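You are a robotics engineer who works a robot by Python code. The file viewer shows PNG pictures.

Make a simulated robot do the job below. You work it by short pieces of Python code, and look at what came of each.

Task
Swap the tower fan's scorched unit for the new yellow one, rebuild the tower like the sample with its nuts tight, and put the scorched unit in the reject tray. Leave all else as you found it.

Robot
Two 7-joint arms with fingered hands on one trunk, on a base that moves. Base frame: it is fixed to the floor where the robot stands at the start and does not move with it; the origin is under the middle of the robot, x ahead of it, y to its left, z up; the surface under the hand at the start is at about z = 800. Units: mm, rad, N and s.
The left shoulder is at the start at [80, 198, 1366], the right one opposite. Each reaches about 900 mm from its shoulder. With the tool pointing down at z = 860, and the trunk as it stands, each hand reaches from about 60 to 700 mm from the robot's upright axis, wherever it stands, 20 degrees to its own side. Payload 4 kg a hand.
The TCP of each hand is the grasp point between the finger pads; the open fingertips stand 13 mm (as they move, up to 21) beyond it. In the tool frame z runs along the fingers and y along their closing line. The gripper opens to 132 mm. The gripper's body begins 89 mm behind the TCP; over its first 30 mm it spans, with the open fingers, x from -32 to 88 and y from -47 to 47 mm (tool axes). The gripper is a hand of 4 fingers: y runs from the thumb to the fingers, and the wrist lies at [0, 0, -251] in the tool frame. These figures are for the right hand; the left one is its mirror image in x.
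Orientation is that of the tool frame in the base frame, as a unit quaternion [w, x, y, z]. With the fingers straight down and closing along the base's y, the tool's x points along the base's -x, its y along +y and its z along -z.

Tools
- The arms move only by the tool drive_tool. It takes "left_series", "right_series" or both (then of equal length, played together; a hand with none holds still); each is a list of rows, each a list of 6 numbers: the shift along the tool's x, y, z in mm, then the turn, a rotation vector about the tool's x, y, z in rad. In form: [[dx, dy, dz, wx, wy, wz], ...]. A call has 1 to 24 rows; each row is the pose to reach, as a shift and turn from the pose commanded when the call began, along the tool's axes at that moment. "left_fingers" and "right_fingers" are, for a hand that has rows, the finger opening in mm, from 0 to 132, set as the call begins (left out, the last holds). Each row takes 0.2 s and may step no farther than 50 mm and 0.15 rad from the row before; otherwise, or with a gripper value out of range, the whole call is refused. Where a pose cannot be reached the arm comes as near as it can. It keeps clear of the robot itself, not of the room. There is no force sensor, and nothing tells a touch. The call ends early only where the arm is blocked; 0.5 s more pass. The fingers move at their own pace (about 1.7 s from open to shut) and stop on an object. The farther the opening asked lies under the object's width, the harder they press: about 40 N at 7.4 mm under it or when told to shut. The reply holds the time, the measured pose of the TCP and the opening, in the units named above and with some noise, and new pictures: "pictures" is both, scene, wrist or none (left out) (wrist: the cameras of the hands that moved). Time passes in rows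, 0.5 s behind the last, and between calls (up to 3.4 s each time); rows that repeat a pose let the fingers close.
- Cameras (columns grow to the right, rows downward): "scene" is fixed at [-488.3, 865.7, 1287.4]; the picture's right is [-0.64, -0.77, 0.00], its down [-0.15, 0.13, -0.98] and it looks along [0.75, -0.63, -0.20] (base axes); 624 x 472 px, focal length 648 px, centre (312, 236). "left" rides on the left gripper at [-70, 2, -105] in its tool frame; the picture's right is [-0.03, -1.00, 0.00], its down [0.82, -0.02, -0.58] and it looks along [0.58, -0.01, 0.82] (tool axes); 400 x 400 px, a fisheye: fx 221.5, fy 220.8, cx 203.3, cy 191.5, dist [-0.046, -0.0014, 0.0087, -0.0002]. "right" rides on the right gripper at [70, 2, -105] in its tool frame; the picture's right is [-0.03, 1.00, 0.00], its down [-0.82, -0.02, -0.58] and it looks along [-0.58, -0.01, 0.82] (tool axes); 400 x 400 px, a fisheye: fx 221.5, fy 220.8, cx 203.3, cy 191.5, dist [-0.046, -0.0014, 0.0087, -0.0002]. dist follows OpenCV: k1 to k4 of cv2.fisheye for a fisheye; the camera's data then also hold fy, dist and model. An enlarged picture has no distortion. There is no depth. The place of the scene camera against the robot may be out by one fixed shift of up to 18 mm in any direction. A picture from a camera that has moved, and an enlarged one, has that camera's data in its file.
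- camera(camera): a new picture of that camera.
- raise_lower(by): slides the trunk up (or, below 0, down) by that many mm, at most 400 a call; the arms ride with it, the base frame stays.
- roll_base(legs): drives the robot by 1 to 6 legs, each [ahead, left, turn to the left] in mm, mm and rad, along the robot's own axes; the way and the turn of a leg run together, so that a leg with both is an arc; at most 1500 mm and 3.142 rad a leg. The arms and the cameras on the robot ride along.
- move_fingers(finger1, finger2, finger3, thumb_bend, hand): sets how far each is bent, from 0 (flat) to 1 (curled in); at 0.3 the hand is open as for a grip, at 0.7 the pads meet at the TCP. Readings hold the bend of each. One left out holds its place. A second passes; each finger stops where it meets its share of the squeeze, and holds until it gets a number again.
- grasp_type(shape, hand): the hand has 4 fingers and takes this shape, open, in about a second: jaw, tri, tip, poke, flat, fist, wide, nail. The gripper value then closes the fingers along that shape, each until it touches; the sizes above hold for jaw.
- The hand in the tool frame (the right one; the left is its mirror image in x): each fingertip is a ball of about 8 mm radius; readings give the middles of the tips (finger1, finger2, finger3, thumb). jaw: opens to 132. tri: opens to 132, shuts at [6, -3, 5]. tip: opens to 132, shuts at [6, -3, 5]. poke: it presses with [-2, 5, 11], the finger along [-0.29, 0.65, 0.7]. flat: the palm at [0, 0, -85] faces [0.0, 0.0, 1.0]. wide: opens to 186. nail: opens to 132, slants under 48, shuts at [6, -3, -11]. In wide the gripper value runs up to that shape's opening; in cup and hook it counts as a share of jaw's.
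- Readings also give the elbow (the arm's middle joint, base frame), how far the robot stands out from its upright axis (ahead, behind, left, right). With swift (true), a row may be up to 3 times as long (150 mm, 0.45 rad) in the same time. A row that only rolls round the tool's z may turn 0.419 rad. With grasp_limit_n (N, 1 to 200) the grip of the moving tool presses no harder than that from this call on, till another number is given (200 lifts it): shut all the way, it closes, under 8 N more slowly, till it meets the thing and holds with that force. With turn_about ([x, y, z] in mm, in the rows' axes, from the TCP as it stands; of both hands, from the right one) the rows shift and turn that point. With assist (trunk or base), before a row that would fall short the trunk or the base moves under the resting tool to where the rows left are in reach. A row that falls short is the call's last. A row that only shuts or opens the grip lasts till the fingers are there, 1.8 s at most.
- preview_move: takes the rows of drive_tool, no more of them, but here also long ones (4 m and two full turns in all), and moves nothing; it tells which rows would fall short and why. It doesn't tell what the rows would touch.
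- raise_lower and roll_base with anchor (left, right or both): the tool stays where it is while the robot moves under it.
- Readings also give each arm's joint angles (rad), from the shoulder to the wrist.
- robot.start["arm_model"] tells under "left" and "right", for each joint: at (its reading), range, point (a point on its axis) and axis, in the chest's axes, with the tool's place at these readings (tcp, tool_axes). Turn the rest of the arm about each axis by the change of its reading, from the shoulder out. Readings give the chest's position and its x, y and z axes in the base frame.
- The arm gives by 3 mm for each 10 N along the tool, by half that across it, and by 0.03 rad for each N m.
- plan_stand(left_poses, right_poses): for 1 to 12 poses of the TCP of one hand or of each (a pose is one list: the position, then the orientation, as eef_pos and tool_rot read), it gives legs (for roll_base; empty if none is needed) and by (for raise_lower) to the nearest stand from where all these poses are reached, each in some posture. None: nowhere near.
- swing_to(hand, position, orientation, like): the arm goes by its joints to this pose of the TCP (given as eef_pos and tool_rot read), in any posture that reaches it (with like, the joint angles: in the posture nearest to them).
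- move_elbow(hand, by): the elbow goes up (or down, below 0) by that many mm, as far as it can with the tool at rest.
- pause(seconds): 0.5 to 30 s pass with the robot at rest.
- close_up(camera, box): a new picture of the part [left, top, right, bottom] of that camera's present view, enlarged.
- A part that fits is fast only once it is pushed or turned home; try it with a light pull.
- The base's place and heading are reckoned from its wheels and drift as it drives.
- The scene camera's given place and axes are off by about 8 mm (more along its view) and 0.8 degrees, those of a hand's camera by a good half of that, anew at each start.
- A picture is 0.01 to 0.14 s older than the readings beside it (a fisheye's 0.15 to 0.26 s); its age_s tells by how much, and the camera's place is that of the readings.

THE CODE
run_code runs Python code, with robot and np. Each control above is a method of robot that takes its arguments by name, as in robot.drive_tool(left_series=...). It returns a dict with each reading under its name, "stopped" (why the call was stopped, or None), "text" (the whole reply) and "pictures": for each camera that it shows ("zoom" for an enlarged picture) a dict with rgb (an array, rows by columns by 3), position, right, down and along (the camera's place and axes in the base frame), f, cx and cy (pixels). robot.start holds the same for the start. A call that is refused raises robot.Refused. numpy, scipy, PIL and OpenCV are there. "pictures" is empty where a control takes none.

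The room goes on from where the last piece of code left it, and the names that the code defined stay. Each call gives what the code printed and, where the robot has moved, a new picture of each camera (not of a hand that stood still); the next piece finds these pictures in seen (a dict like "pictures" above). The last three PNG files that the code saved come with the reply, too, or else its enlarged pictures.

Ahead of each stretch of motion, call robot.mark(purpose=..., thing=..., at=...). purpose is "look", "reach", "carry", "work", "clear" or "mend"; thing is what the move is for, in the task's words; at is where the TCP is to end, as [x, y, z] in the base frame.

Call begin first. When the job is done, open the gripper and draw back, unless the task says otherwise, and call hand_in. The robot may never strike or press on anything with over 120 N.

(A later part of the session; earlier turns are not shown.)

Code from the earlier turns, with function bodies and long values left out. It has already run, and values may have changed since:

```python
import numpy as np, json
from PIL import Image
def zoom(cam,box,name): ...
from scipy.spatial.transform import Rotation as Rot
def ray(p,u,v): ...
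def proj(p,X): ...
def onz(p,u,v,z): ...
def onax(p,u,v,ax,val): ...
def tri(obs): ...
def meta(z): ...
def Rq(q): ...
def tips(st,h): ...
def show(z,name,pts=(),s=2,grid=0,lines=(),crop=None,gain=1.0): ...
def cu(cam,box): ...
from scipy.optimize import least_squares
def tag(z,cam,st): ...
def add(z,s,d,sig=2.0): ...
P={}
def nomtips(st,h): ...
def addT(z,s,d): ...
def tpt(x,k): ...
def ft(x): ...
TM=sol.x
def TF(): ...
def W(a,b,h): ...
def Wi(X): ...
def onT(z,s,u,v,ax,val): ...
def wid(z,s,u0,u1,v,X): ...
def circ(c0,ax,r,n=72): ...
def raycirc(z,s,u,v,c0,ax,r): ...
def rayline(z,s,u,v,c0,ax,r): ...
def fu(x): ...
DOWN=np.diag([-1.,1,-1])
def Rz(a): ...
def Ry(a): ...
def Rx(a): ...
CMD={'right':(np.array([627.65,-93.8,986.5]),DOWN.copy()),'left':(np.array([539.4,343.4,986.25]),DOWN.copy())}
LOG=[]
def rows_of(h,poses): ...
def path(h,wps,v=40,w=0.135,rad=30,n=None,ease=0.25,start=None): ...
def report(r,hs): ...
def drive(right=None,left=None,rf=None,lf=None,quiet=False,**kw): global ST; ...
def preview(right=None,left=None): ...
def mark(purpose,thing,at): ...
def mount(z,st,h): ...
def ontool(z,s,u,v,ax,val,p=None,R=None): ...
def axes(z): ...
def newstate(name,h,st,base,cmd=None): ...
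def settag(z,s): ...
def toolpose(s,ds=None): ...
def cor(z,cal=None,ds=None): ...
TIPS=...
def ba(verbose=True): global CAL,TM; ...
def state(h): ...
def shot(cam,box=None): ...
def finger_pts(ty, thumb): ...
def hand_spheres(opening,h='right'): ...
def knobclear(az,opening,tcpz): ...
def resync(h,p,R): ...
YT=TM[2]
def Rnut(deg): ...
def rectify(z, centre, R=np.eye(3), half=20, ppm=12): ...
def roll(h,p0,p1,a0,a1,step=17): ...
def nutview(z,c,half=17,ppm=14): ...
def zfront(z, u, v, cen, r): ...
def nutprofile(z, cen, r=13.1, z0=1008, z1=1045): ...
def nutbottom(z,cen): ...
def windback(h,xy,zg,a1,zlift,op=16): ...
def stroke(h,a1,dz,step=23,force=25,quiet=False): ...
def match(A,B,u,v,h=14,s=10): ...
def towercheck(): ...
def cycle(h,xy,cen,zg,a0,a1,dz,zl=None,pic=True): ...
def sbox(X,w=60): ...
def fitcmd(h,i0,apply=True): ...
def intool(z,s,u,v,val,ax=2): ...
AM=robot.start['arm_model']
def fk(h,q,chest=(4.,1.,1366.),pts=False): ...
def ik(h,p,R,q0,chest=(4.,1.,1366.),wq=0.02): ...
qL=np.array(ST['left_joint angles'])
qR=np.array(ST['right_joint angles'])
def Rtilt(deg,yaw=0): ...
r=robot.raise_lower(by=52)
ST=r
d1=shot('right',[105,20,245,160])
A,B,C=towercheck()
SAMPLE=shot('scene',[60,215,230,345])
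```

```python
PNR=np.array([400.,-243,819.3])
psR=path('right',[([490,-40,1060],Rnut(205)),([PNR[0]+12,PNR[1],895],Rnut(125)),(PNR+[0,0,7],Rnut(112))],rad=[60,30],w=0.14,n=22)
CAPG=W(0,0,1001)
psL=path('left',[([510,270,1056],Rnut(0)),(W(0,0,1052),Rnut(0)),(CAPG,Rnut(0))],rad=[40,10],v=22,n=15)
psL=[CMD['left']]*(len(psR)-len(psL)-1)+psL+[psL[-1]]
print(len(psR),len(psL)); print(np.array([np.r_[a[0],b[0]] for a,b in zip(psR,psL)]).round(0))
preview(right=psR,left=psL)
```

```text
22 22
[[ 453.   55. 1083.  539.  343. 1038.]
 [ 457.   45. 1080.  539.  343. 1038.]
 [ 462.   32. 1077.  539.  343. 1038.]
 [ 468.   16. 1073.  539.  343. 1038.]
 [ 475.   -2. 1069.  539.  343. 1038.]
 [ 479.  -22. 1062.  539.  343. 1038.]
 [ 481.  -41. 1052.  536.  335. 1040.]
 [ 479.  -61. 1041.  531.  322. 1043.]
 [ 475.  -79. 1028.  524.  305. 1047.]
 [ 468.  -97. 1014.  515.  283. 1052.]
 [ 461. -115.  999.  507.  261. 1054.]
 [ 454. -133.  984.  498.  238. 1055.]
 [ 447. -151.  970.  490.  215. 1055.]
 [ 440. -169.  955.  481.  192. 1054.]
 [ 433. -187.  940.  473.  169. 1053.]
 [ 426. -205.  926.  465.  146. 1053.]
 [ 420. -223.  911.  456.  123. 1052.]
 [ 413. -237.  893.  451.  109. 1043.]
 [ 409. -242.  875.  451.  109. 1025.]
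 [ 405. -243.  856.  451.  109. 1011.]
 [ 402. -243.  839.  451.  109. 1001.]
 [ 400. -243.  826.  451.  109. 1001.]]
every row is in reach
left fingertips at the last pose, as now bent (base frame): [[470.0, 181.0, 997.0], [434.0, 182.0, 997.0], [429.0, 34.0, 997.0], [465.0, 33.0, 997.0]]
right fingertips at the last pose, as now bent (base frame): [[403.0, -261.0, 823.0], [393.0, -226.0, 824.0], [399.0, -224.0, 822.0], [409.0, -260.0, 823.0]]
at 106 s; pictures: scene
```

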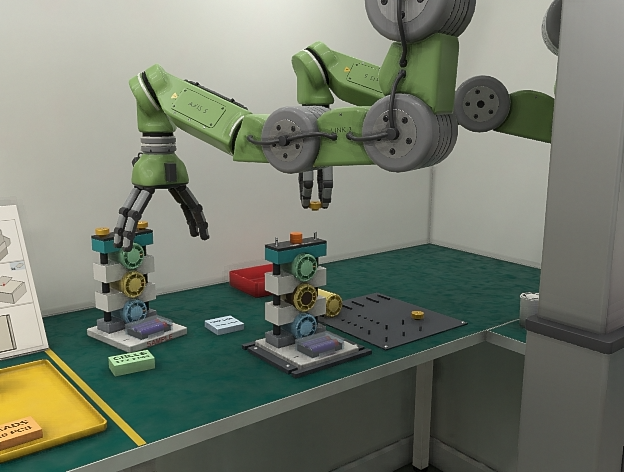

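```python
mark('carry','right nut',PNR)
r=drive(right=psR,left=psL); print(r['chest position'],r['left_elbow'])
s_=shot('scene',sbox(PNR,70)); 
show(cor(s_),'b',s=1.2,gain=1.4,pts=[[PNR[0],PNR[1],803.1]],lines=[circ(CMD['right'][0]-[0,0,16.1],np.array([1e-6,0,1]),6.9)])
e1=shot('scene',[240,195,355,282]); show(cor(e1),'a',s=2,gain=1.3,pts=nomtips({'left_eef_pos':CMD['left'][0],'left_tool_rot':ST['left_tool_rot']},'left'))
e2=shot('left',[70,90,340,290]); show(cor(e2),'c',s=2.5,gain=1.3,pts=[W(0,46.1,1027.2),W(0,-46.1,1027.2),W(21.75,57.7,1010.7),W(21.75,-57.7,1010.7)])
```

```text
right cmd [ 400.  -243.   826.3] err [ 0.4 -0.2 -0.7] rot err [0.004, 0.002, 0.002] grip 0.0 j [0.145, -0.545, 0.984, 1.15, 2.517, 1.936, -1.127]
left cmd [ 451.3  109.3 1001. ] err [-1.4 -3.   0.9] rot err [-0.002, 0.0, -0.001] grip 131.7 j [-0.239, -0.525, 1.56, 0.864, 0.937, -2.435, 2.712]
[2.5, -0.1, 1389.2] [156.4, 179.2, 1190.8]
at 111 s; pictures: scene, right, left, b.png, a.png, c.png
```

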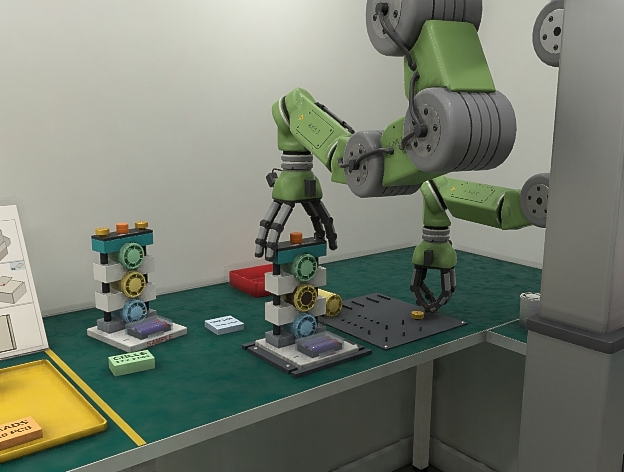

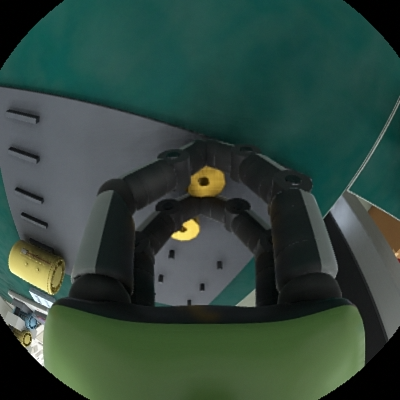

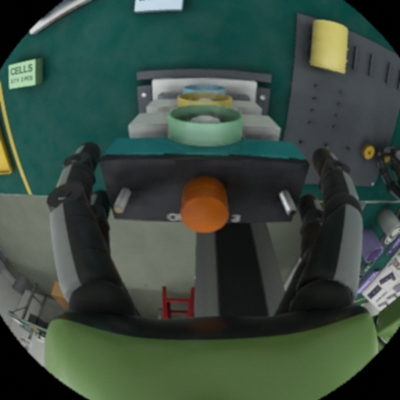

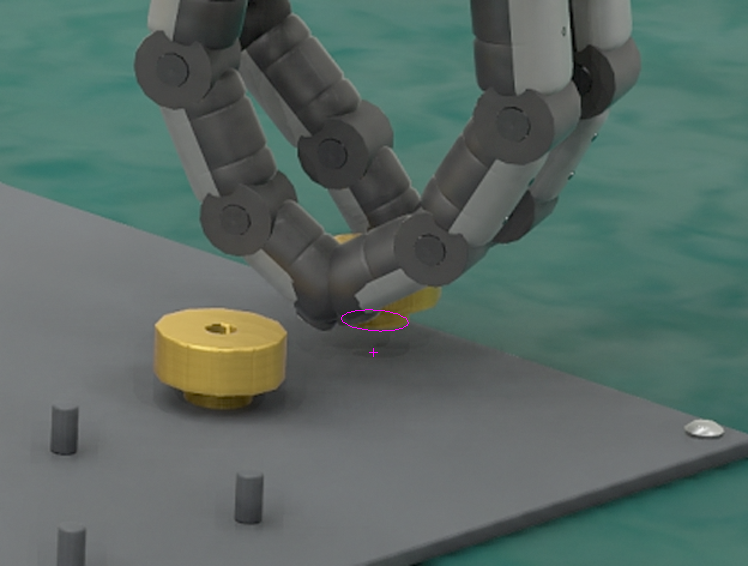

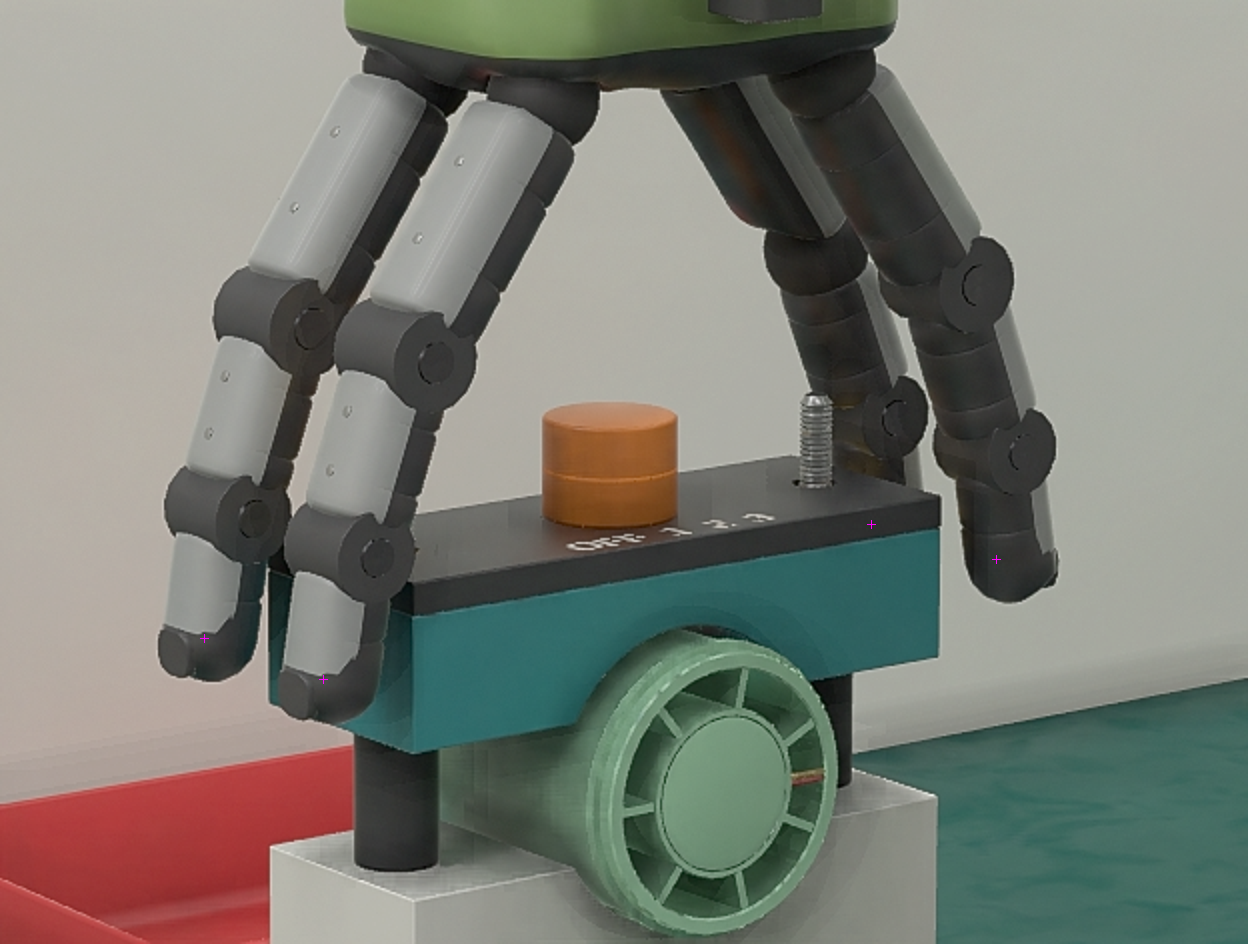

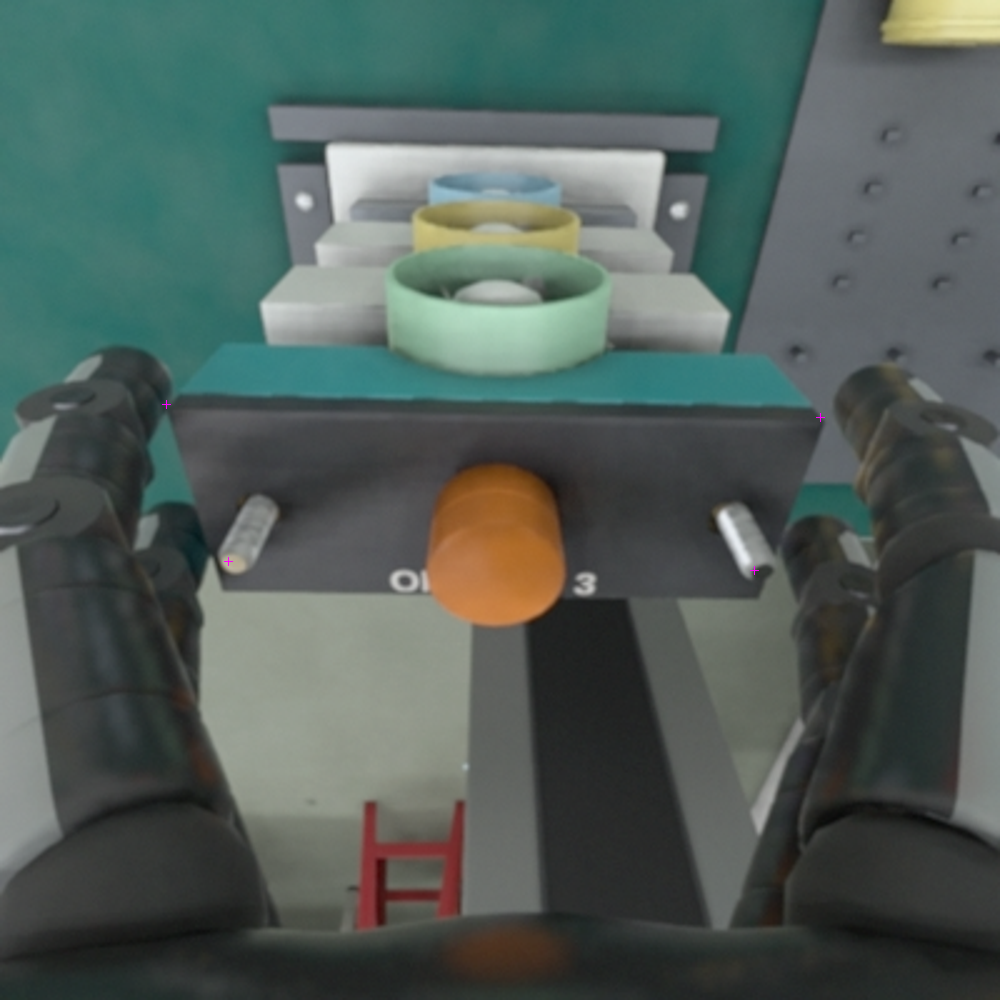

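```python
sl=e2['state']
add(e2,2.5,dict(J1=(304,201),J4=(679,210),barFL=(270,106),barFR=(719,117),barNL=(272,138),barNR=(716,150),sA1=(891,135),sA2=(874,188),sA3=(857,237),sA4=(842,283),sB2=(982,190),sB3=(962,239),sB4=(942,284)),2.5)
addT(e2,2.5,{('rl','tip'):(234,565),('rr','tip'):(762,573)})
for i,(a,b) in enumerate([(18,73.9),(-18,73.9),(-18,-73.9),(18,-73.9)]): TIPS['tl3_%d'%i]=(sl,np.array([-a,b,5.]))
add(e1,2,dict(tl3_0=(212,634),tl3_1=(331,676),tl3_2=(1008,558)),5)
ba(); YT=TM[2]
pL,RL=toolpose(sl); print(pL,Wi(pL),Rot.from_matrix(RL@Rnut(0).T).as_rotvec().round(4).tolist())
```

```text
scene [-5.5 -0.4 -5.8] [-0.01, 0.56, -0.1] sd [2.9 2.1 1.7] [0.05, 0.07, 0.1]
right [ 4.3 -0.4 -7.8] [0.19, -0.43, 0.04] sd [0.4 0.3 0.4] [0.1, 0.1, 0.12]
left [-3.7  2.6 -3.5] [0.23, 0.36, 0.04] sd [0.7 0.6 0.6] [0.13, 0.14, 0.13]
l0 [-0.  -0.6  0.2] [0.0003, 0.001, 0.0003]
l30 [ 0.1  0.2 -0.1] [-0.0007, -0.0005, -0.0006]
r0 [ 0.2 -0.2 -0.3] [-0.0005, -0.0004, -0.0004]
r1 [ 0.1  0.4 -0.1] [-0.0004, -0.0006, 0.0017]
r11 [-0.7  0.   0.2] [-0.0004, 0.0001, -0.0008]
tower [451.2 109.1] [0.4 0.4] -1.73 [115.4  43.5  92.3] {'gB': 816.5, 'gT': 836.0, 'lB': 861.6, 'lT': 895.3, 'uB': 921.0, 'uT': 954.4, 'teB': 980.3, 'teT': 1003.8, 'plT': 1009.6, 'tip': 1027.0} sd z 0.4
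rms 0.5573264966396761
  big scene None r4n [-2.2  0.3]
  big left l0 barFL [2.5 2. ]
  big right r1 r1n [-0.1  2.4]
  big right r11 tr2_3 [-0.2  2.2]
  big right r1 ('fr', 'plT') [-0.2 -2.1]
[ 450.6  107.7 1001.5] [  -0.6   -1.5 1001.5] [-0.0021, -0.0005, -0.0021]
at 111 s; pictures: none, as the robot has not moved
```

```python
p=CMD['right'][0]; CAPG=CMD['left'][0]+[0.6,1.4,0]
mark('reach','top cap',CAPG)
r=drive(right=[(p+[0,0,-3.5],Rnut(112)),(p+[0,0,-5.8],Rnut(112)),(p+[0,0,-7.0],Rnut(112))],left=[(CAPG,Rnut(0))]*3,lf=109)
print(r['left_fingertips'],r['left_bend'],r['right_fingertips'])
e3=shot('scene',[240,195,355,282]); show(cor(e3),'a',s=1.5,gain=1.3)
s_=shot('scene',sbox(PNR,70)); show(s_,'b',s=1,gain=1.4)
```

```text
right cmd [ 400.  -243.   819.3] err [ 0.3 -0.2  1.4] rot err [0.003, -0.002, 0.003] grip 0.0 j [0.143, -0.534, 0.965, 1.141, 2.527, 1.913, -1.115]
left cmd [ 451.9  110.7 1001. ] err [-0.6 -1.5  0.8] rot err [-0.002, 0.0, -0.002] grip 116.2 j [-0.234, -0.522, 1.56, 0.86, 0.937, -2.436, 2.71]
[[-16.9, 62.3, 7.9], [18.1, 61.8, 7.0], [17.3, -63.9, 5.6], [-17.8, -63.5, 8.0]] [0.37, 0.37, 0.37, 0.35] [[18.5, 3.9, 3.8], [-18.7, 1.9, 1.8], [-18.2, -4.4, 3.9], [18.6, -2.3, 3.0]]
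at 112 s; pictures: scene, right, left, a.png, b.png
```

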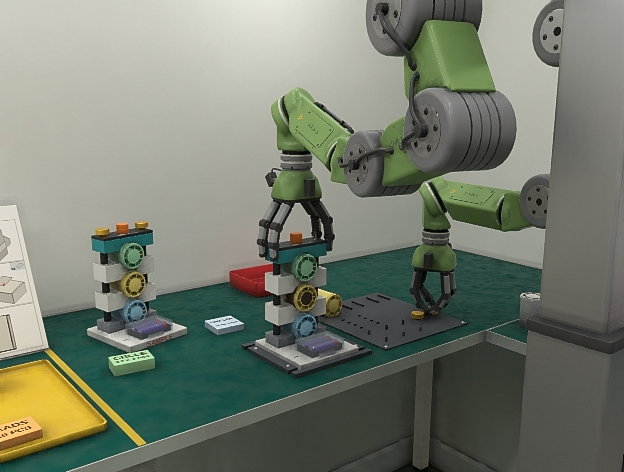

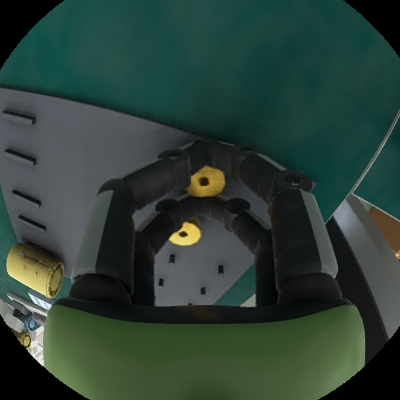

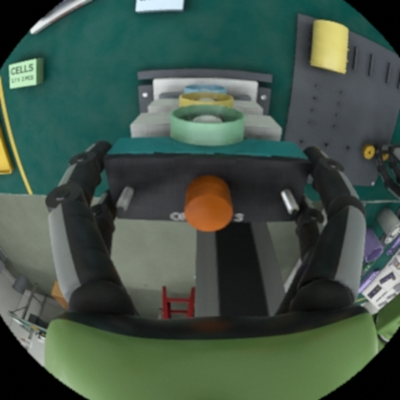

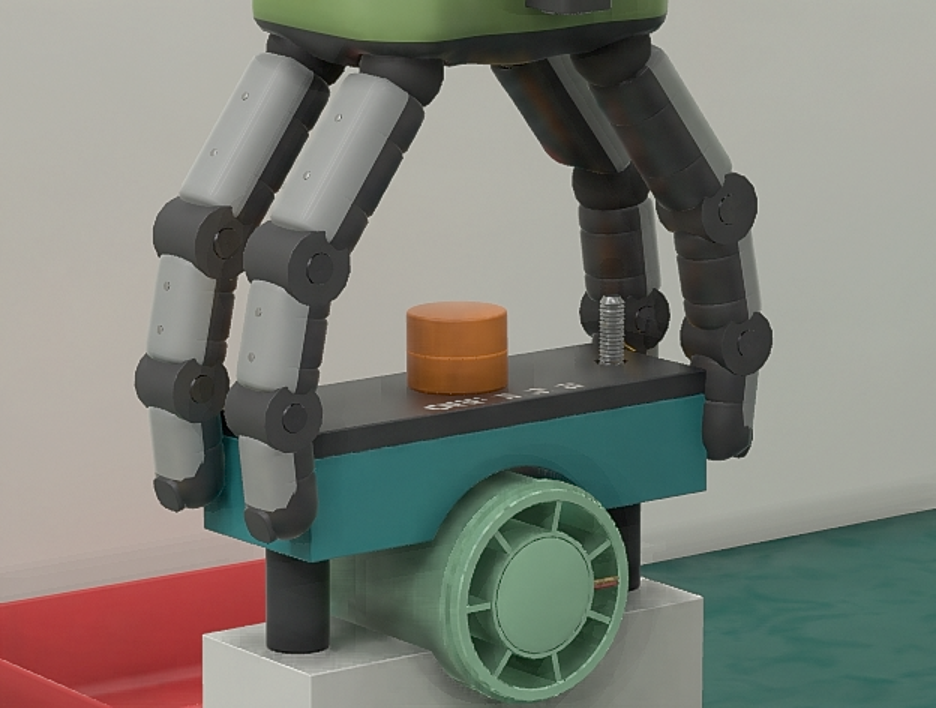

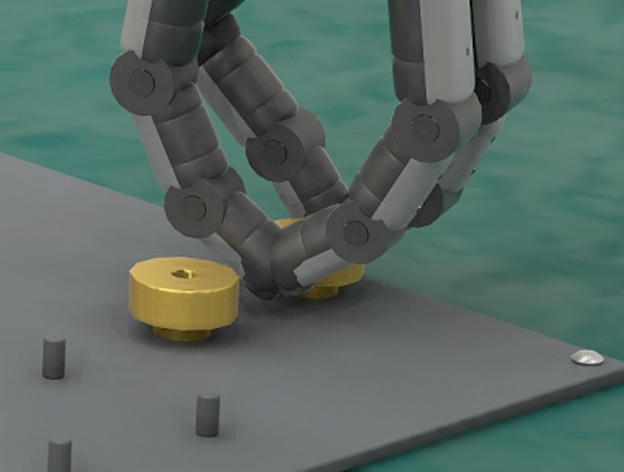

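```python
g1=shot('left',[60,120,160,230]); g2=shot('left',[260,120,360,230])
Image.fromarray((255*(np.hstack([g1['rgb'],g2['rgb']])/255.)**0.6).astype(np.uint8)).resize((1400,700),Image.BICUBIC).save('a.png')
g3=shot('scene',[250,225,298,261]); g4=shot('scene',[305,222,353,258])
Image.fromarray((255*(np.hstack([g3['rgb'],g4['rgb']])/255.)**0.7).astype(np.uint8)).save('b.png')
print(ST['text'])
```

```text
clock: 112.2
left_eef_pos: [451.3, 109.2, 1001.8]
left_tool_rot: [0.0, 0.016, 1.0, -0.001]
left_grip_width: 116.2
left_shape: jaw
left_bend: [0.37, 0.37, 0.37, 0.35]
left_fingertips: [[-16.9, 62.3, 7.9], [18.1, 61.8, 7.0], [17.3, -63.9, 5.6], [-17.8, -63.5, 8.0]]
left_joint angles: [-0.234, -0.522, 1.56, 0.86, 0.937, -2.436, 2.71]
left_elbow: [158.1, 180.8, 1190.4]
right_eef_pos: [400.3, -243.2, 820.7]
right_tool_rot: [-0.002, 0.821, -0.57, 0.0]
right_grip_width: 0.0
right_shape: tri
right_bend: [0.72, 0.73, 0.72, 0.73]
right_fingertips: [[18.5, 3.9, 3.8], [-18.7, 1.9, 1.8], [-18.2, -4.4, 3.9], [18.6, -2.3, 3.0]]
right_joint angles: [0.143, -0.534, 0.965, 1.141, 2.527, 1.913, -1.115]
right_elbow: [96.6, -198.9, 1105.9]
left joints allow a turn about the tool's z of: [5.934, -0.349]
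right joints allow a turn about the tool's z of: [4.189, -1.92]
trunk travel left (down, up): [-799.0, 41.0]
robot x, y, heading: [0.1, 0.9, -0.0]
stands out: [546.0, 275.0, 281.0, 337.0]
chest position: [2.4, 0.0, 1389.2]
chest axes: [[1.0, 0.0, -0.0014], [0.0, 1.0, 0.0002], [0.0014, -0.0002, 1.0]]
at 112 s; pictures: a.png, b.png
```

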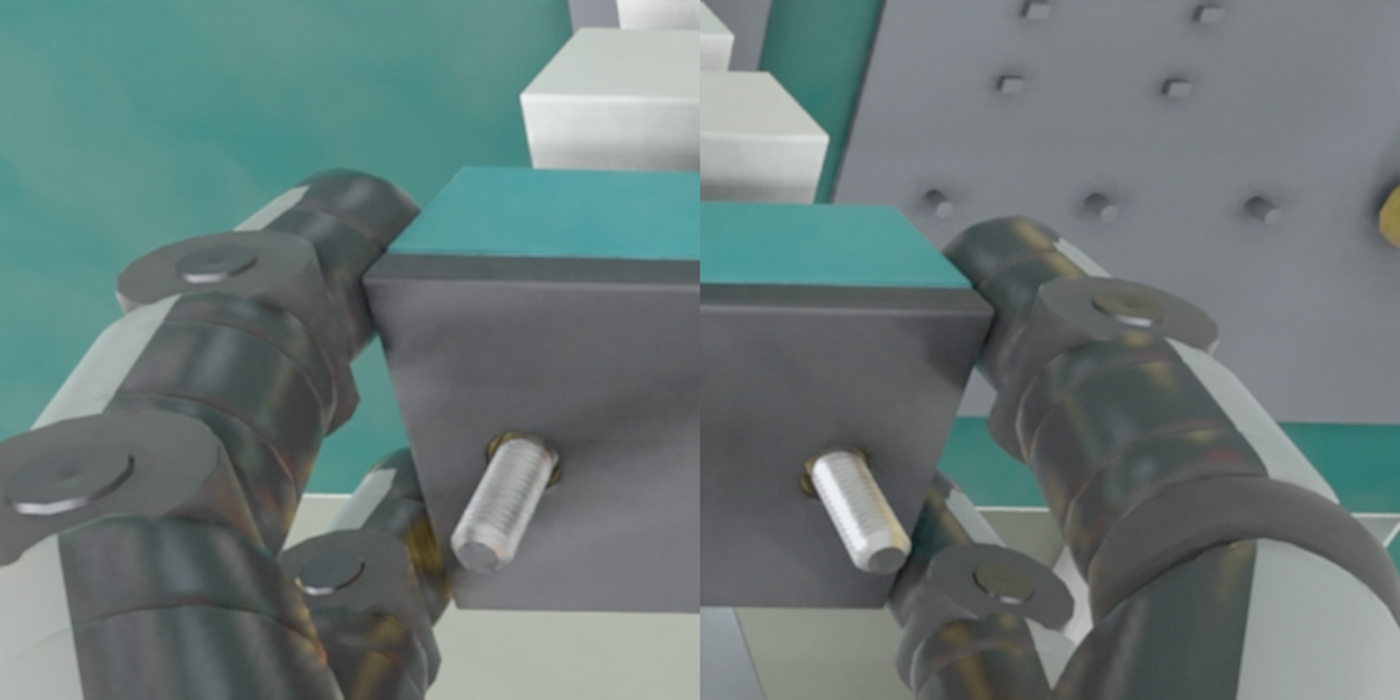

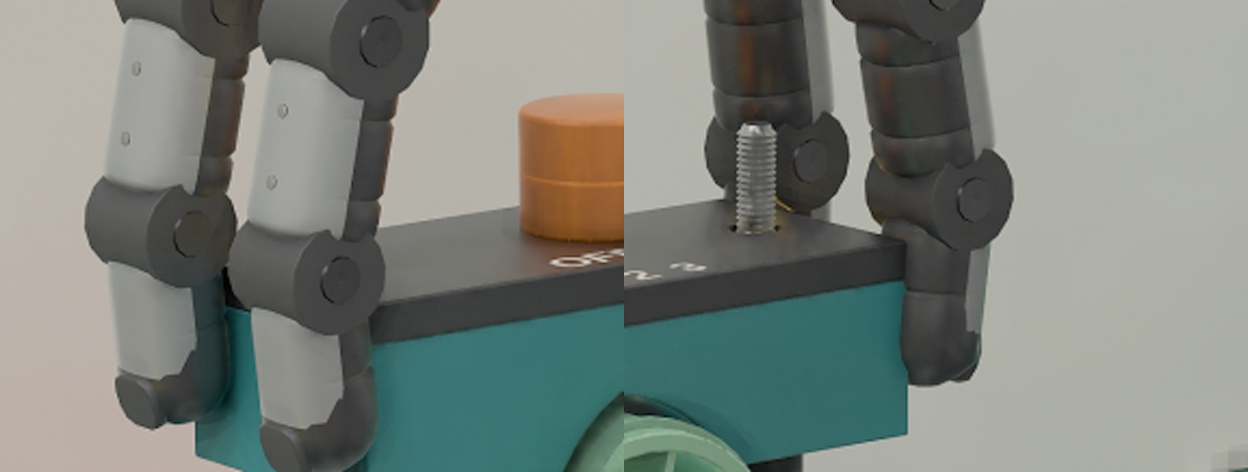

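```python
p=CMD['right'][0]; NRrest=p.copy()
mark('carry','top cap',CAPG+[0,0,53])
psL=[(CAPG+[0,0,z],Rnut(0)) for z in (3,9,18,28,38,46,51,53)]
psR=[(p+[0,0,z],Rnut(112)) for z in (0,0,3,10,20,30,37,40)]
r=drive(right=psR,left=psL,rf=17); print(r['left_fingertips'],r['chest position'])
CAPUP=shot('scene',[250,195,354,273]); show(cor(CAPUP),'a',s=2,gain=1.3)
CAPUPh=shot('left',[70,60,340,290]); show(CAPUPh,'c',s=2.2,gain=1.3)
nr_=shot('right',[150,110,260,220]); show(nr_,'b',s=1.5,gain=1.2)
```

```text
right cmd [ 400.  -243.   859.3] err [-0.1 -0.7 -0.8] rot err [0.002, -0.001, 0.002] grip 17.4 j [0.147, -0.602, 1.077, 1.197, 2.452, 2.056, -1.194]
left cmd [ 451.9  110.7 1054. ] err [-1.4 -2.5  3.2] rot err [-0.002, 0.0, -0.002] grip 114.2 j [-0.236, -0.504, 1.681, 0.84, 1.154, -2.702, 2.925]
[[-17.9, 63.0, 6.8], [17.4, 62.4, 6.6], [18.7, -63.2, 6.9], [-18.7, -63.4, 7.6]] [1.5, -0.6, 1387.5]
at 114 s; pictures: scene, right, left, a.png, c.png, b.png
```

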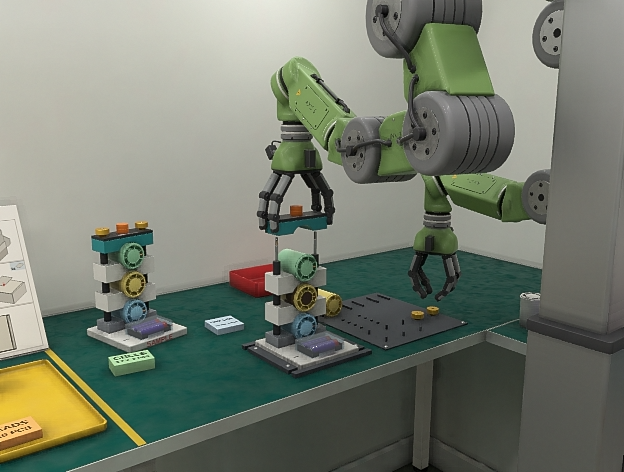

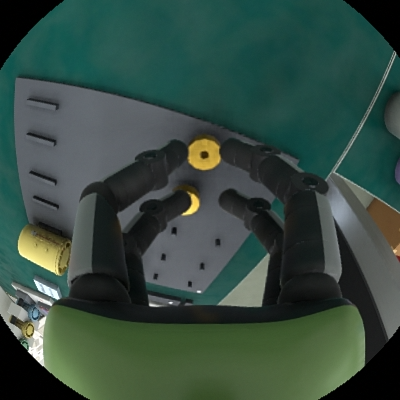

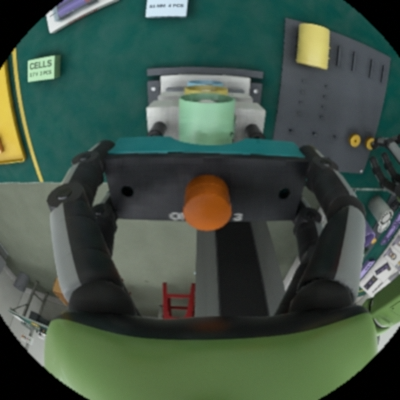

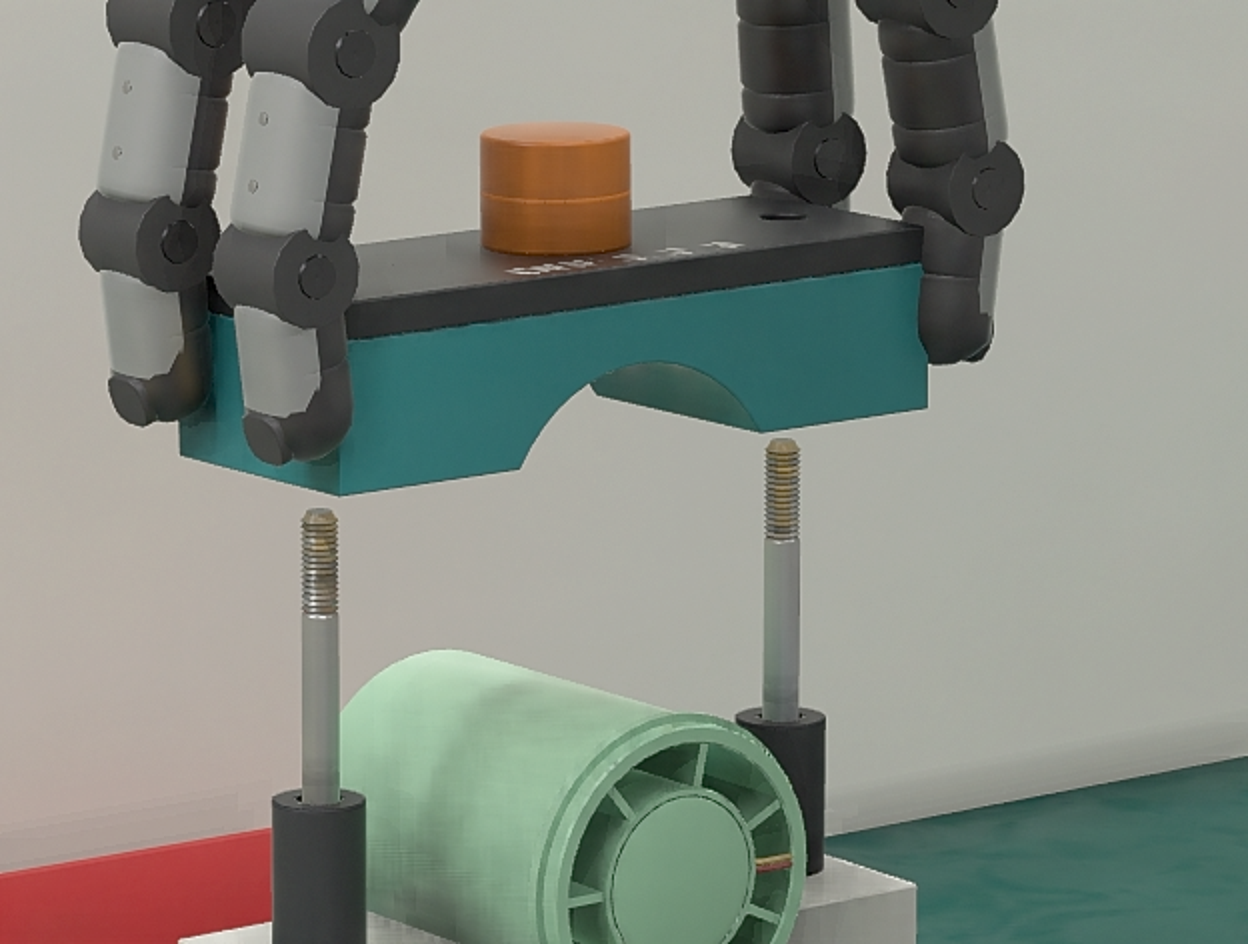

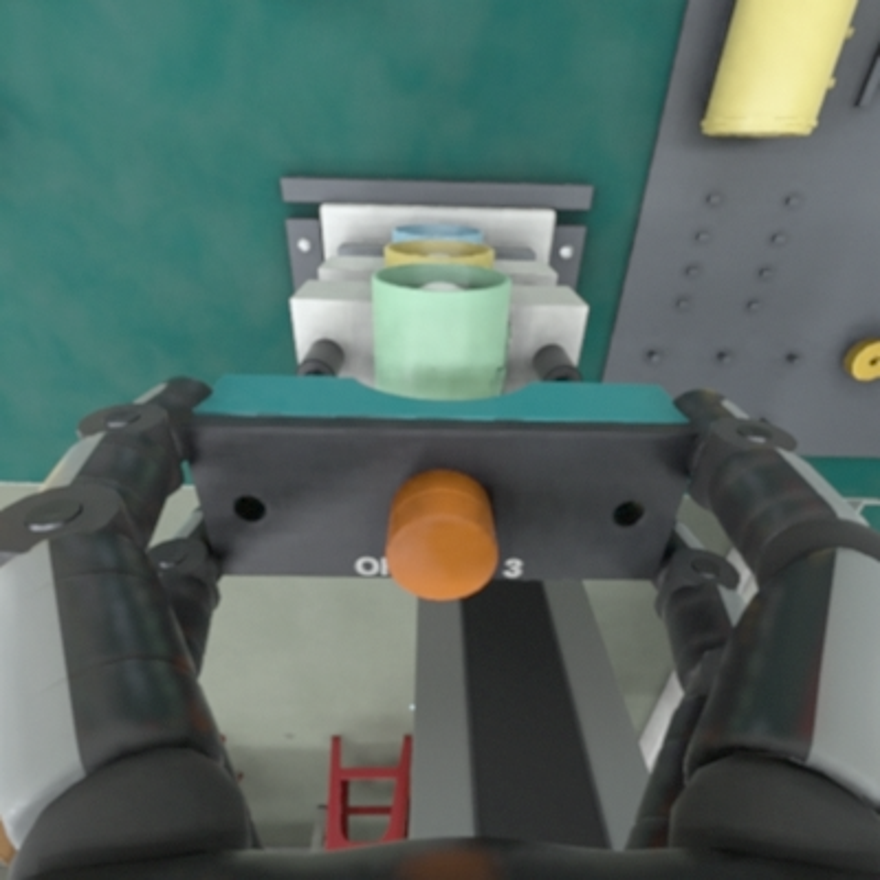

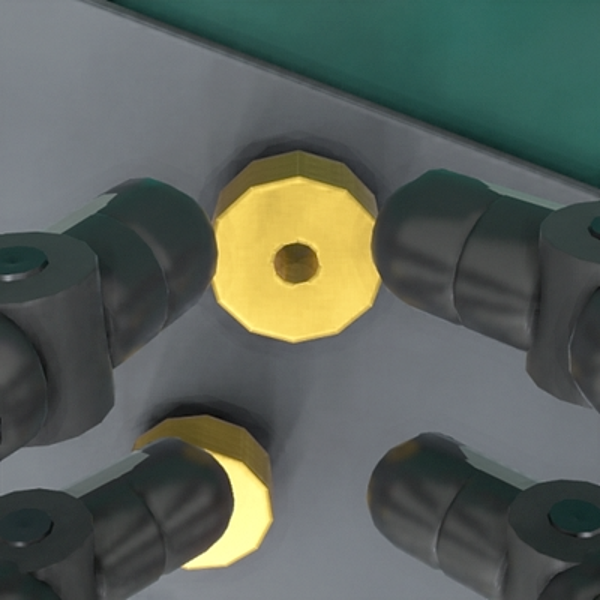

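```python
NRmat=onz(cor(nr_),296/1.5,262/1.5,818.3); print('right nut on mat',NRmat)
s_=shot('scene',sbox([400,-218,812],70)); NUTS_MAT=s_
CAPUPcmd=CMD['left'][0].copy()
PCAP=np.array([450.,305,820.0])
psL=path('left',[([485,190,1055],Rnut(0)),([478,295,1050],Rnut(0)),(PCAP+[0,0,50],Rnut(0)),(PCAP+[0,0,7],Rnut(0))],rad=[30,35,20],v=32)
RWAIT=np.array([385.,-70,945])
psR=path('right',[([400,-200,900],Rtilt(3,80)),(RWAIT,Rtilt(12,0))],rad=40,n=len(psL))
print(len(psR),len(psL)); print(np.array([np.r_[a[0],b[0]] for a,b in zip(psR,psL)]).round(0))
preview(right=psR,left=psL)
```

```text
right nut on mat [ 399.4 -242.1  818.3]
17 14
[[ 400. -239.  863.  458.  124. 1054.]
 [ 400. -233.  869.  466.  144. 1054.]
 [ 400. -225.  876.  477.  171. 1055.]
 [ 400. -217.  884.  483.  205. 1054.]
 [ 400. -207.  892.  482.  241. 1053.]
 [ 399. -195.  899.  479.  275. 1049.]
 [ 398. -182.  905.  475.  294. 1031.]
 [ 396. -168.  911.  470.  298.  997.]
 [ 395. -154.  916.  464.  300.  962.]
 [ 393. -141.  920.  459.  302.  926.]
 [ 392. -128.  925.  453.  304.  891.]
 [ 390. -115.  929.  450.  305.  863.]
 [ 389. -102.  934.  450.  305.  841.]
 [ 387.  -91.  938.  450.  305.  827.]]
Traceback (most recent call last):
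  File "code58", line 10, in <module>
    preview(right=psR,left=psL)
    ~~~~~~~^^^^^^^^^^^^^^^^^^^^
  File "code17", line 67, in preview
    print(robot.preview_move(**a)['text'])
          ~~~~~~~~~~~~~~~~~~^^^^^
Refused: give rows for one hand, or as many for the one as for the other
at 114 s; pictures: 210_zoom.png
```

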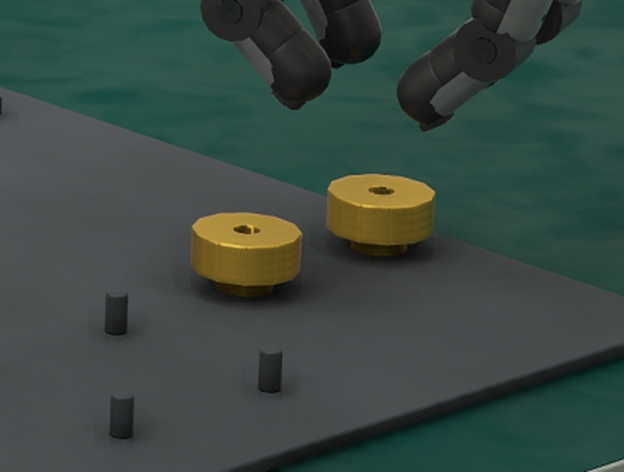

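```python
psL=path('left',[([485,190,1055],Rnut(0)),([478,295,1050],Rnut(0)),(PCAP+[0,0,50],Rnut(0)),(PCAP+[0,0,7],Rnut(0))],rad=[30,35,20],v=32,n=17)
print(len(psL)); t=robot.preview_move(right_series=rows_of('right',psR),left_series=rows_of('left',psL))['text']; print(t)
if t.startswith('every'):
    mark('carry','top cap',PCAP)
    r=drive(right=psR,left=psL,rf=60); print(r['chest position'],r['left_fingertips'],r['right_fingertips'])
    def boxlines(c,R,d):
        V=lambda i,j,k:np.array(c)+R@np.array([i*d[0]/2,j*d[1]/2,k*d[2]])
        return [[V(-1,-1,k),V(-1,1,k),V(1,1,k),V(1,-1,k),V(-1,-1,k)] for k in (0,1)]+[[V(i,j,0),V(i,j,1)] for i in (-1,1) for j in (-1,1)]
    pl=np.array(r['left_eef_pos'])
    s_=shot('scene',sbox(PCAP+[0,0,10],120)); show(cor(s_),'b',s=2,gain=1.3,lines=boxlines(pl-[0,0,20.2],TF()[1],(43.5,115.4,29.3)))
```

```text
17
every row is in reach
left fingertips at the last pose, as now bent (base frame): [[468.0, 366.0, 821.0], [433.0, 367.0, 821.0], [429.0, 241.0, 821.0], [466.0, 240.0, 821.0]]
right fingertips at the last pose, as now bent (base frame): [[369.0, -52.0, 937.0], [404.0, -54.0, 944.0], [403.0, -88.0, 944.0], [368.0, -85.0, 937.0]]
right cmd [385. -70. 945.] err [-0.6 -0.2  0.9] rot err [0.003, -0.003, 0.0] grip 59.5 j [-0.475, -0.595, 0.881, 1.707, 2.218, 2.269, 1.22]
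left cmd [450. 305. 827.] err [-0.7  0.4  2.7] rot err [0.0, 0.0, -0.002] grip 114.2 j [0.283, -0.3, 0.918, 0.967, 0.623, -1.927, 1.88]
[2.6, 1.3, 1389.0] [[-17.9, 63.0, 6.8], [17.4, 62.4, 6.6], [18.7, -63.2, 6.9], [-18.7, -63.4, 7.6]] [[18.8, 36.4, 5.7], [-18.0, 36.8, 4.8], [-18.4, -36.8, 4.9], [18.1, -37.5, 4.6]]
at 119 s; pictures: scene, right, left, b.png
```

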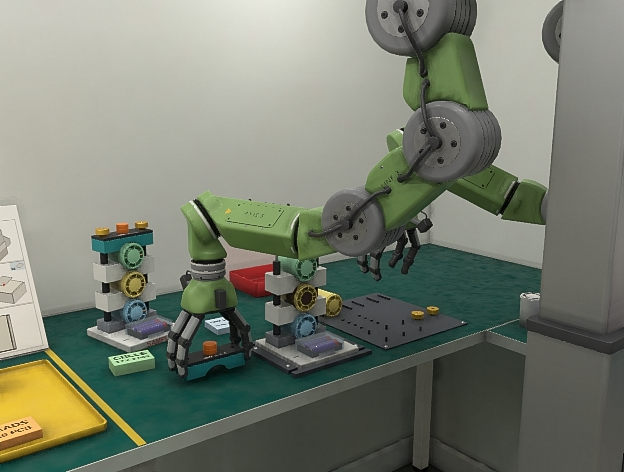

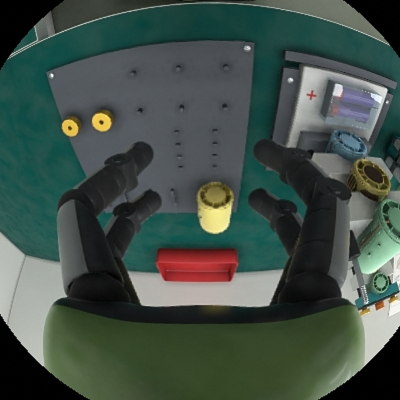

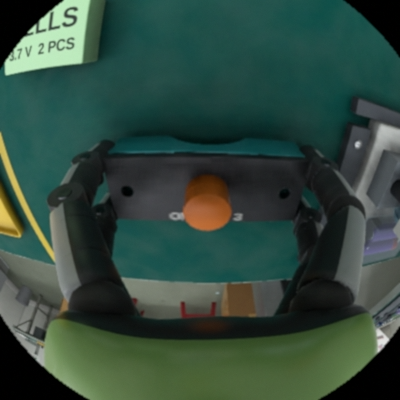

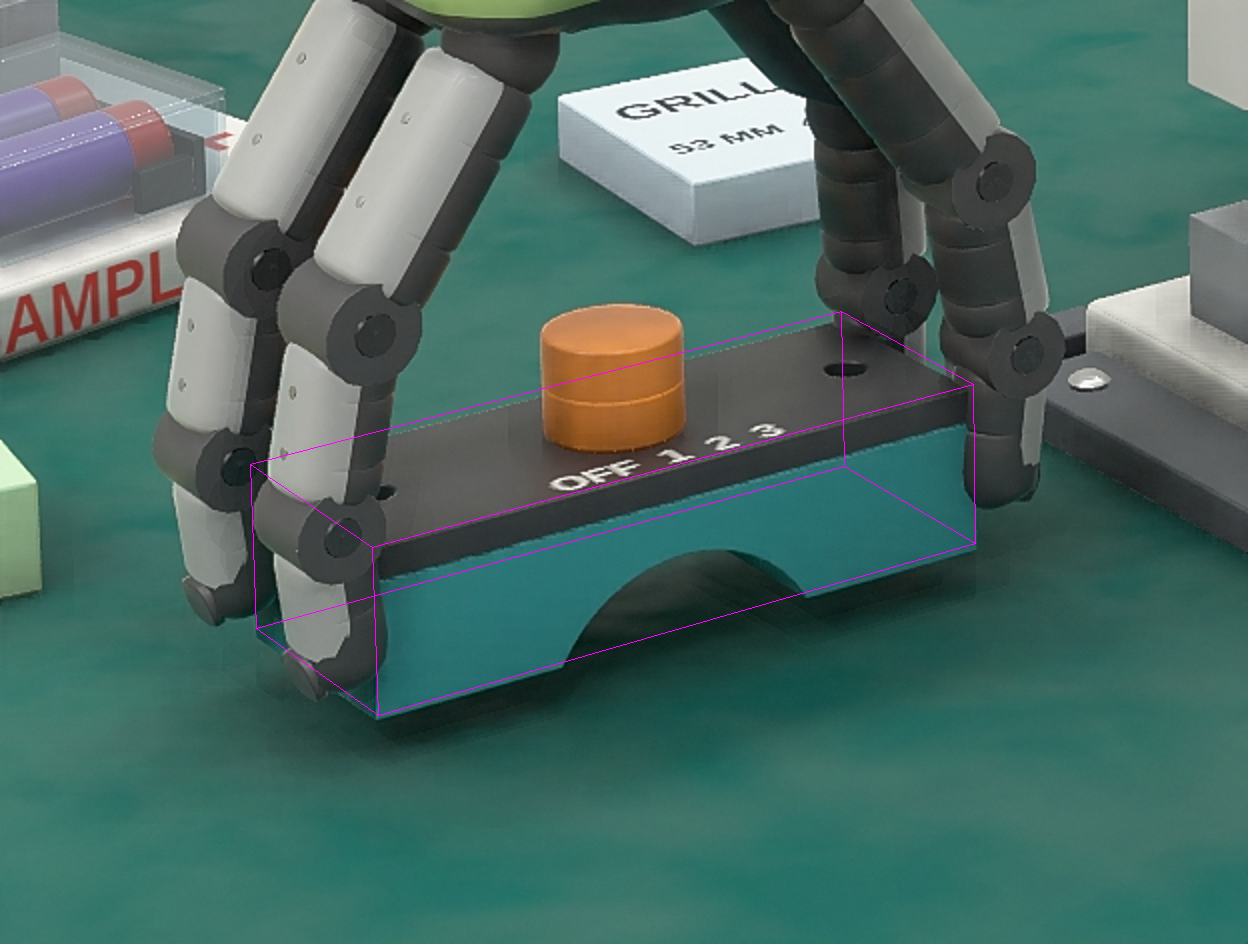

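```python
p=CMD['left'][0]
r=drive(left=[(p+[0,0,z],Rnut(0)) for z in (-4.5,-7.5,-9.2)]); CAPrest=CMD['left'][0].copy(); CAPrest_meas=np.array(r['left_eef_pos'])
s0_=shot('scene',sbox(PCAP+[0,0,10],120))
mark('clear','top cap',CAPrest+[0,0,40])
r=drive(left=[(CAPrest,Rnut(0)),(CAPrest+[0,0,1],Rnut(0)),(CAPrest+[0,0,6],Rnut(0))],lf=132)
s1_=shot('scene',sbox(PCAP+[0,0,10],120)); print(match(s0_,s1_,305,215),match(s0_,s1_,400,300))
before={h:np.array(r[h+'_eef_pos']) for h in CMD}
r=robot.raise_lower(by=36); ST=r
print(r['chest position'],r['trunk travel left (down, up)'],r['stopped'])
for h in CMD: print(h,np.array(r[h+'_eef_pos'])-before[h],np.array(r[h+'_eef_pos'])-CMD[h][0])
show(s1_,'b',s=1.5,gain=1.3)
```

```text
left cmd [450.  305.  817.8] err [-1.6  0.2  3.2] rot err [-0.0, -0.002, -0.002] grip 114.1 j [0.284, -0.291, 0.897, 0.958, 0.611, -1.899, 1.864]
left cmd [450.  305.  823.8] err [-1.9 -0.1  0.3] rot err [0.0, 0.0, -0.002] grip 131.1 j [0.283, -0.297, 0.909, 0.962, 0.616, -1.913, 1.873]
(array([0.6, 1.9]), np.float32(0.8902382)) (array([-0.9,  0.9]), np.float32(0.99224484))
[3.2, 0.5, 1424.1] [-835.0, 5.0] None
right [ 0.6  0.5 34.9] [ 0.7  1.1 35.6]
left [ 1.1 -1.5 36.3] [-0.8 -1.6 36.6]
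at 122 s; pictures: scene, right, left, b.png
```

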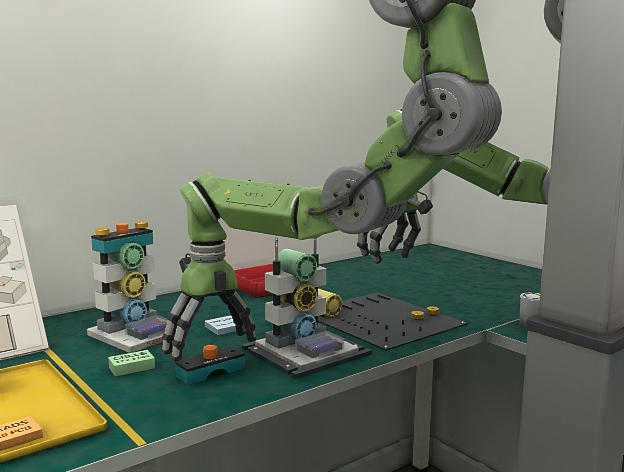

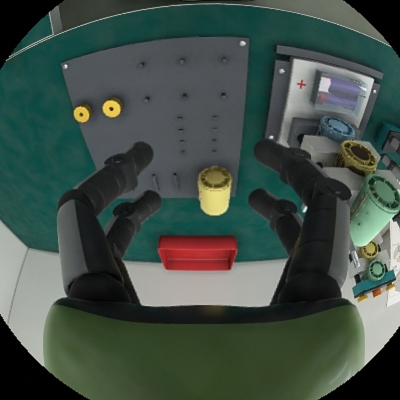

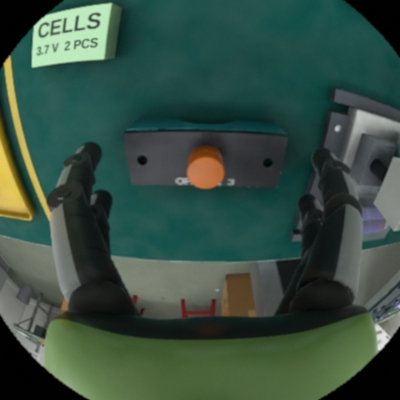

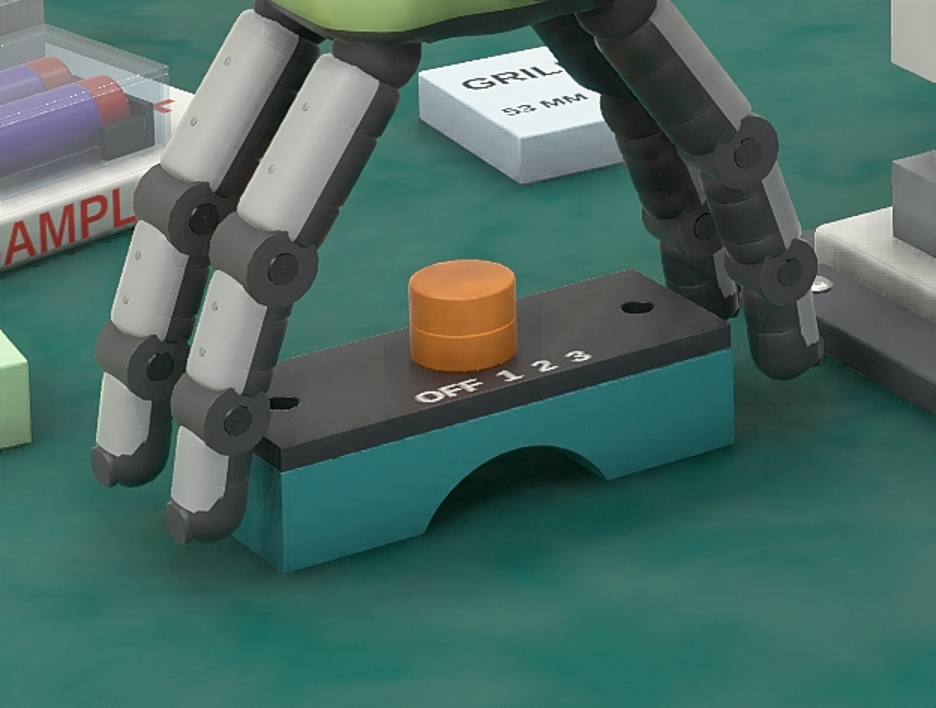

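```python
for h in CMD: CMD[h]=(CMD[h][0]+[0,0,35.6],CMD[h][1])
for c,_ in LOG: pass
LOG.append((dict(CMD),{k:v for k,v in ST.items() if k!='pictures'}))
SADG=np.array([CAPG[0],CAPG[1],951.])
psL=path('left',[([470,290,1045],Rnut(0)),([SADG[0],SADG[1],1052],Rnut(0)),(SADG,Rnut(0))],rad=[55,12],v=34)
psL.append(psL[-1]); print(np.array([a[0] for a in psL]).round(0).tolist())
t=robot.preview_move(left_series=rows_of('left',psL))['text']; print(t)
```

```text
[[452.0, 304.0, 874.0], [454.0, 302.0, 896.0], [457.0, 300.0, 925.0], [461.0, 297.0, 961.0], [465.0, 294.0, 998.0], [467.0, 282.0, 1027.0], [466.0, 259.0, 1043.0], [463.0, 224.0, 1048.0], [460.0, 186.0, 1049.0], [456.0, 149.0, 1051.0], [452.0, 114.0, 1049.0], [452.0, 111.0, 1016.0], [452.0, 111.0, 988.0], [452.0, 111.0, 966.0], [452.0, 111.0, 951.0], [452.0, 111.0, 951.0]]
every row is in reach
left fingertips at the last pose, as now bent (base frame): [[471.0, 183.0, 947.0], [435.0, 184.0, 947.0], [430.0, 36.0, 947.0], [466.0, 35.0, 947.0]]
at 122 s; pictures: scene
```

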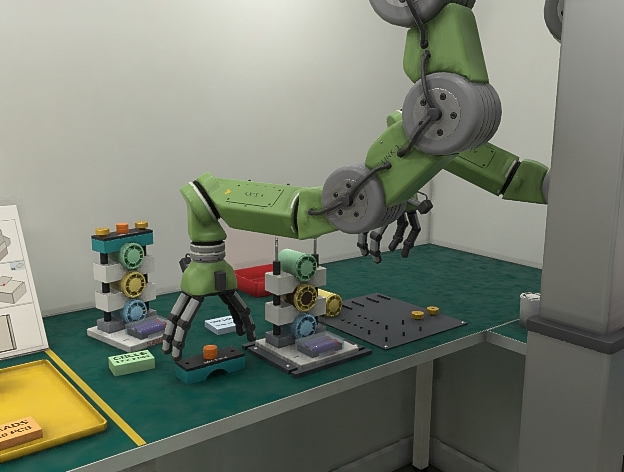

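```python
psL=path('left',[([470,290,1047],Rnut(0)),([SADG[0],SADG[1],1055],Rnut(0)),(SADG,Rnut(0))],rad=[55,22],v=28)
psL.append(psL[-1])
mark('reach','upper saddle',SADG)
r=drive(left=psL); print(r['chest position'])
e1=shot('scene',[240,215,355,302]); show(cor(e1),'a',s=2,gain=1.3,pts=nomtips({'left_eef_pos':W(0,0,952),'left_tool_rot':ST['left_tool_rot']},'left'))
e2=shot('left',[70,90,340,290]); show(cor(e2),'c',s=2.5,gain=1.3,pts=[W(0,46.1,1027.2),W(0,-46.1,1027.2),W(21.75,57.7,955.3),W(21.75,-57.7,955.3),P['J1'],P['J4']])
print(Wi(toolpose(e2['state'])[0]))
```

```text
left cmd [451.9 110.7 951. ] err [-2.1 -1.   1.3] rot err [0.002, 0.002, -0.002] grip 131.1 j [-0.236, -0.457, 1.272, 0.946, 0.773, -2.196, 2.548]
[1.9, -0.3, 1422.9]
[ -0.6   0.9 951.8]
at 127 s; pictures: scene, left, a.png, c.png
```

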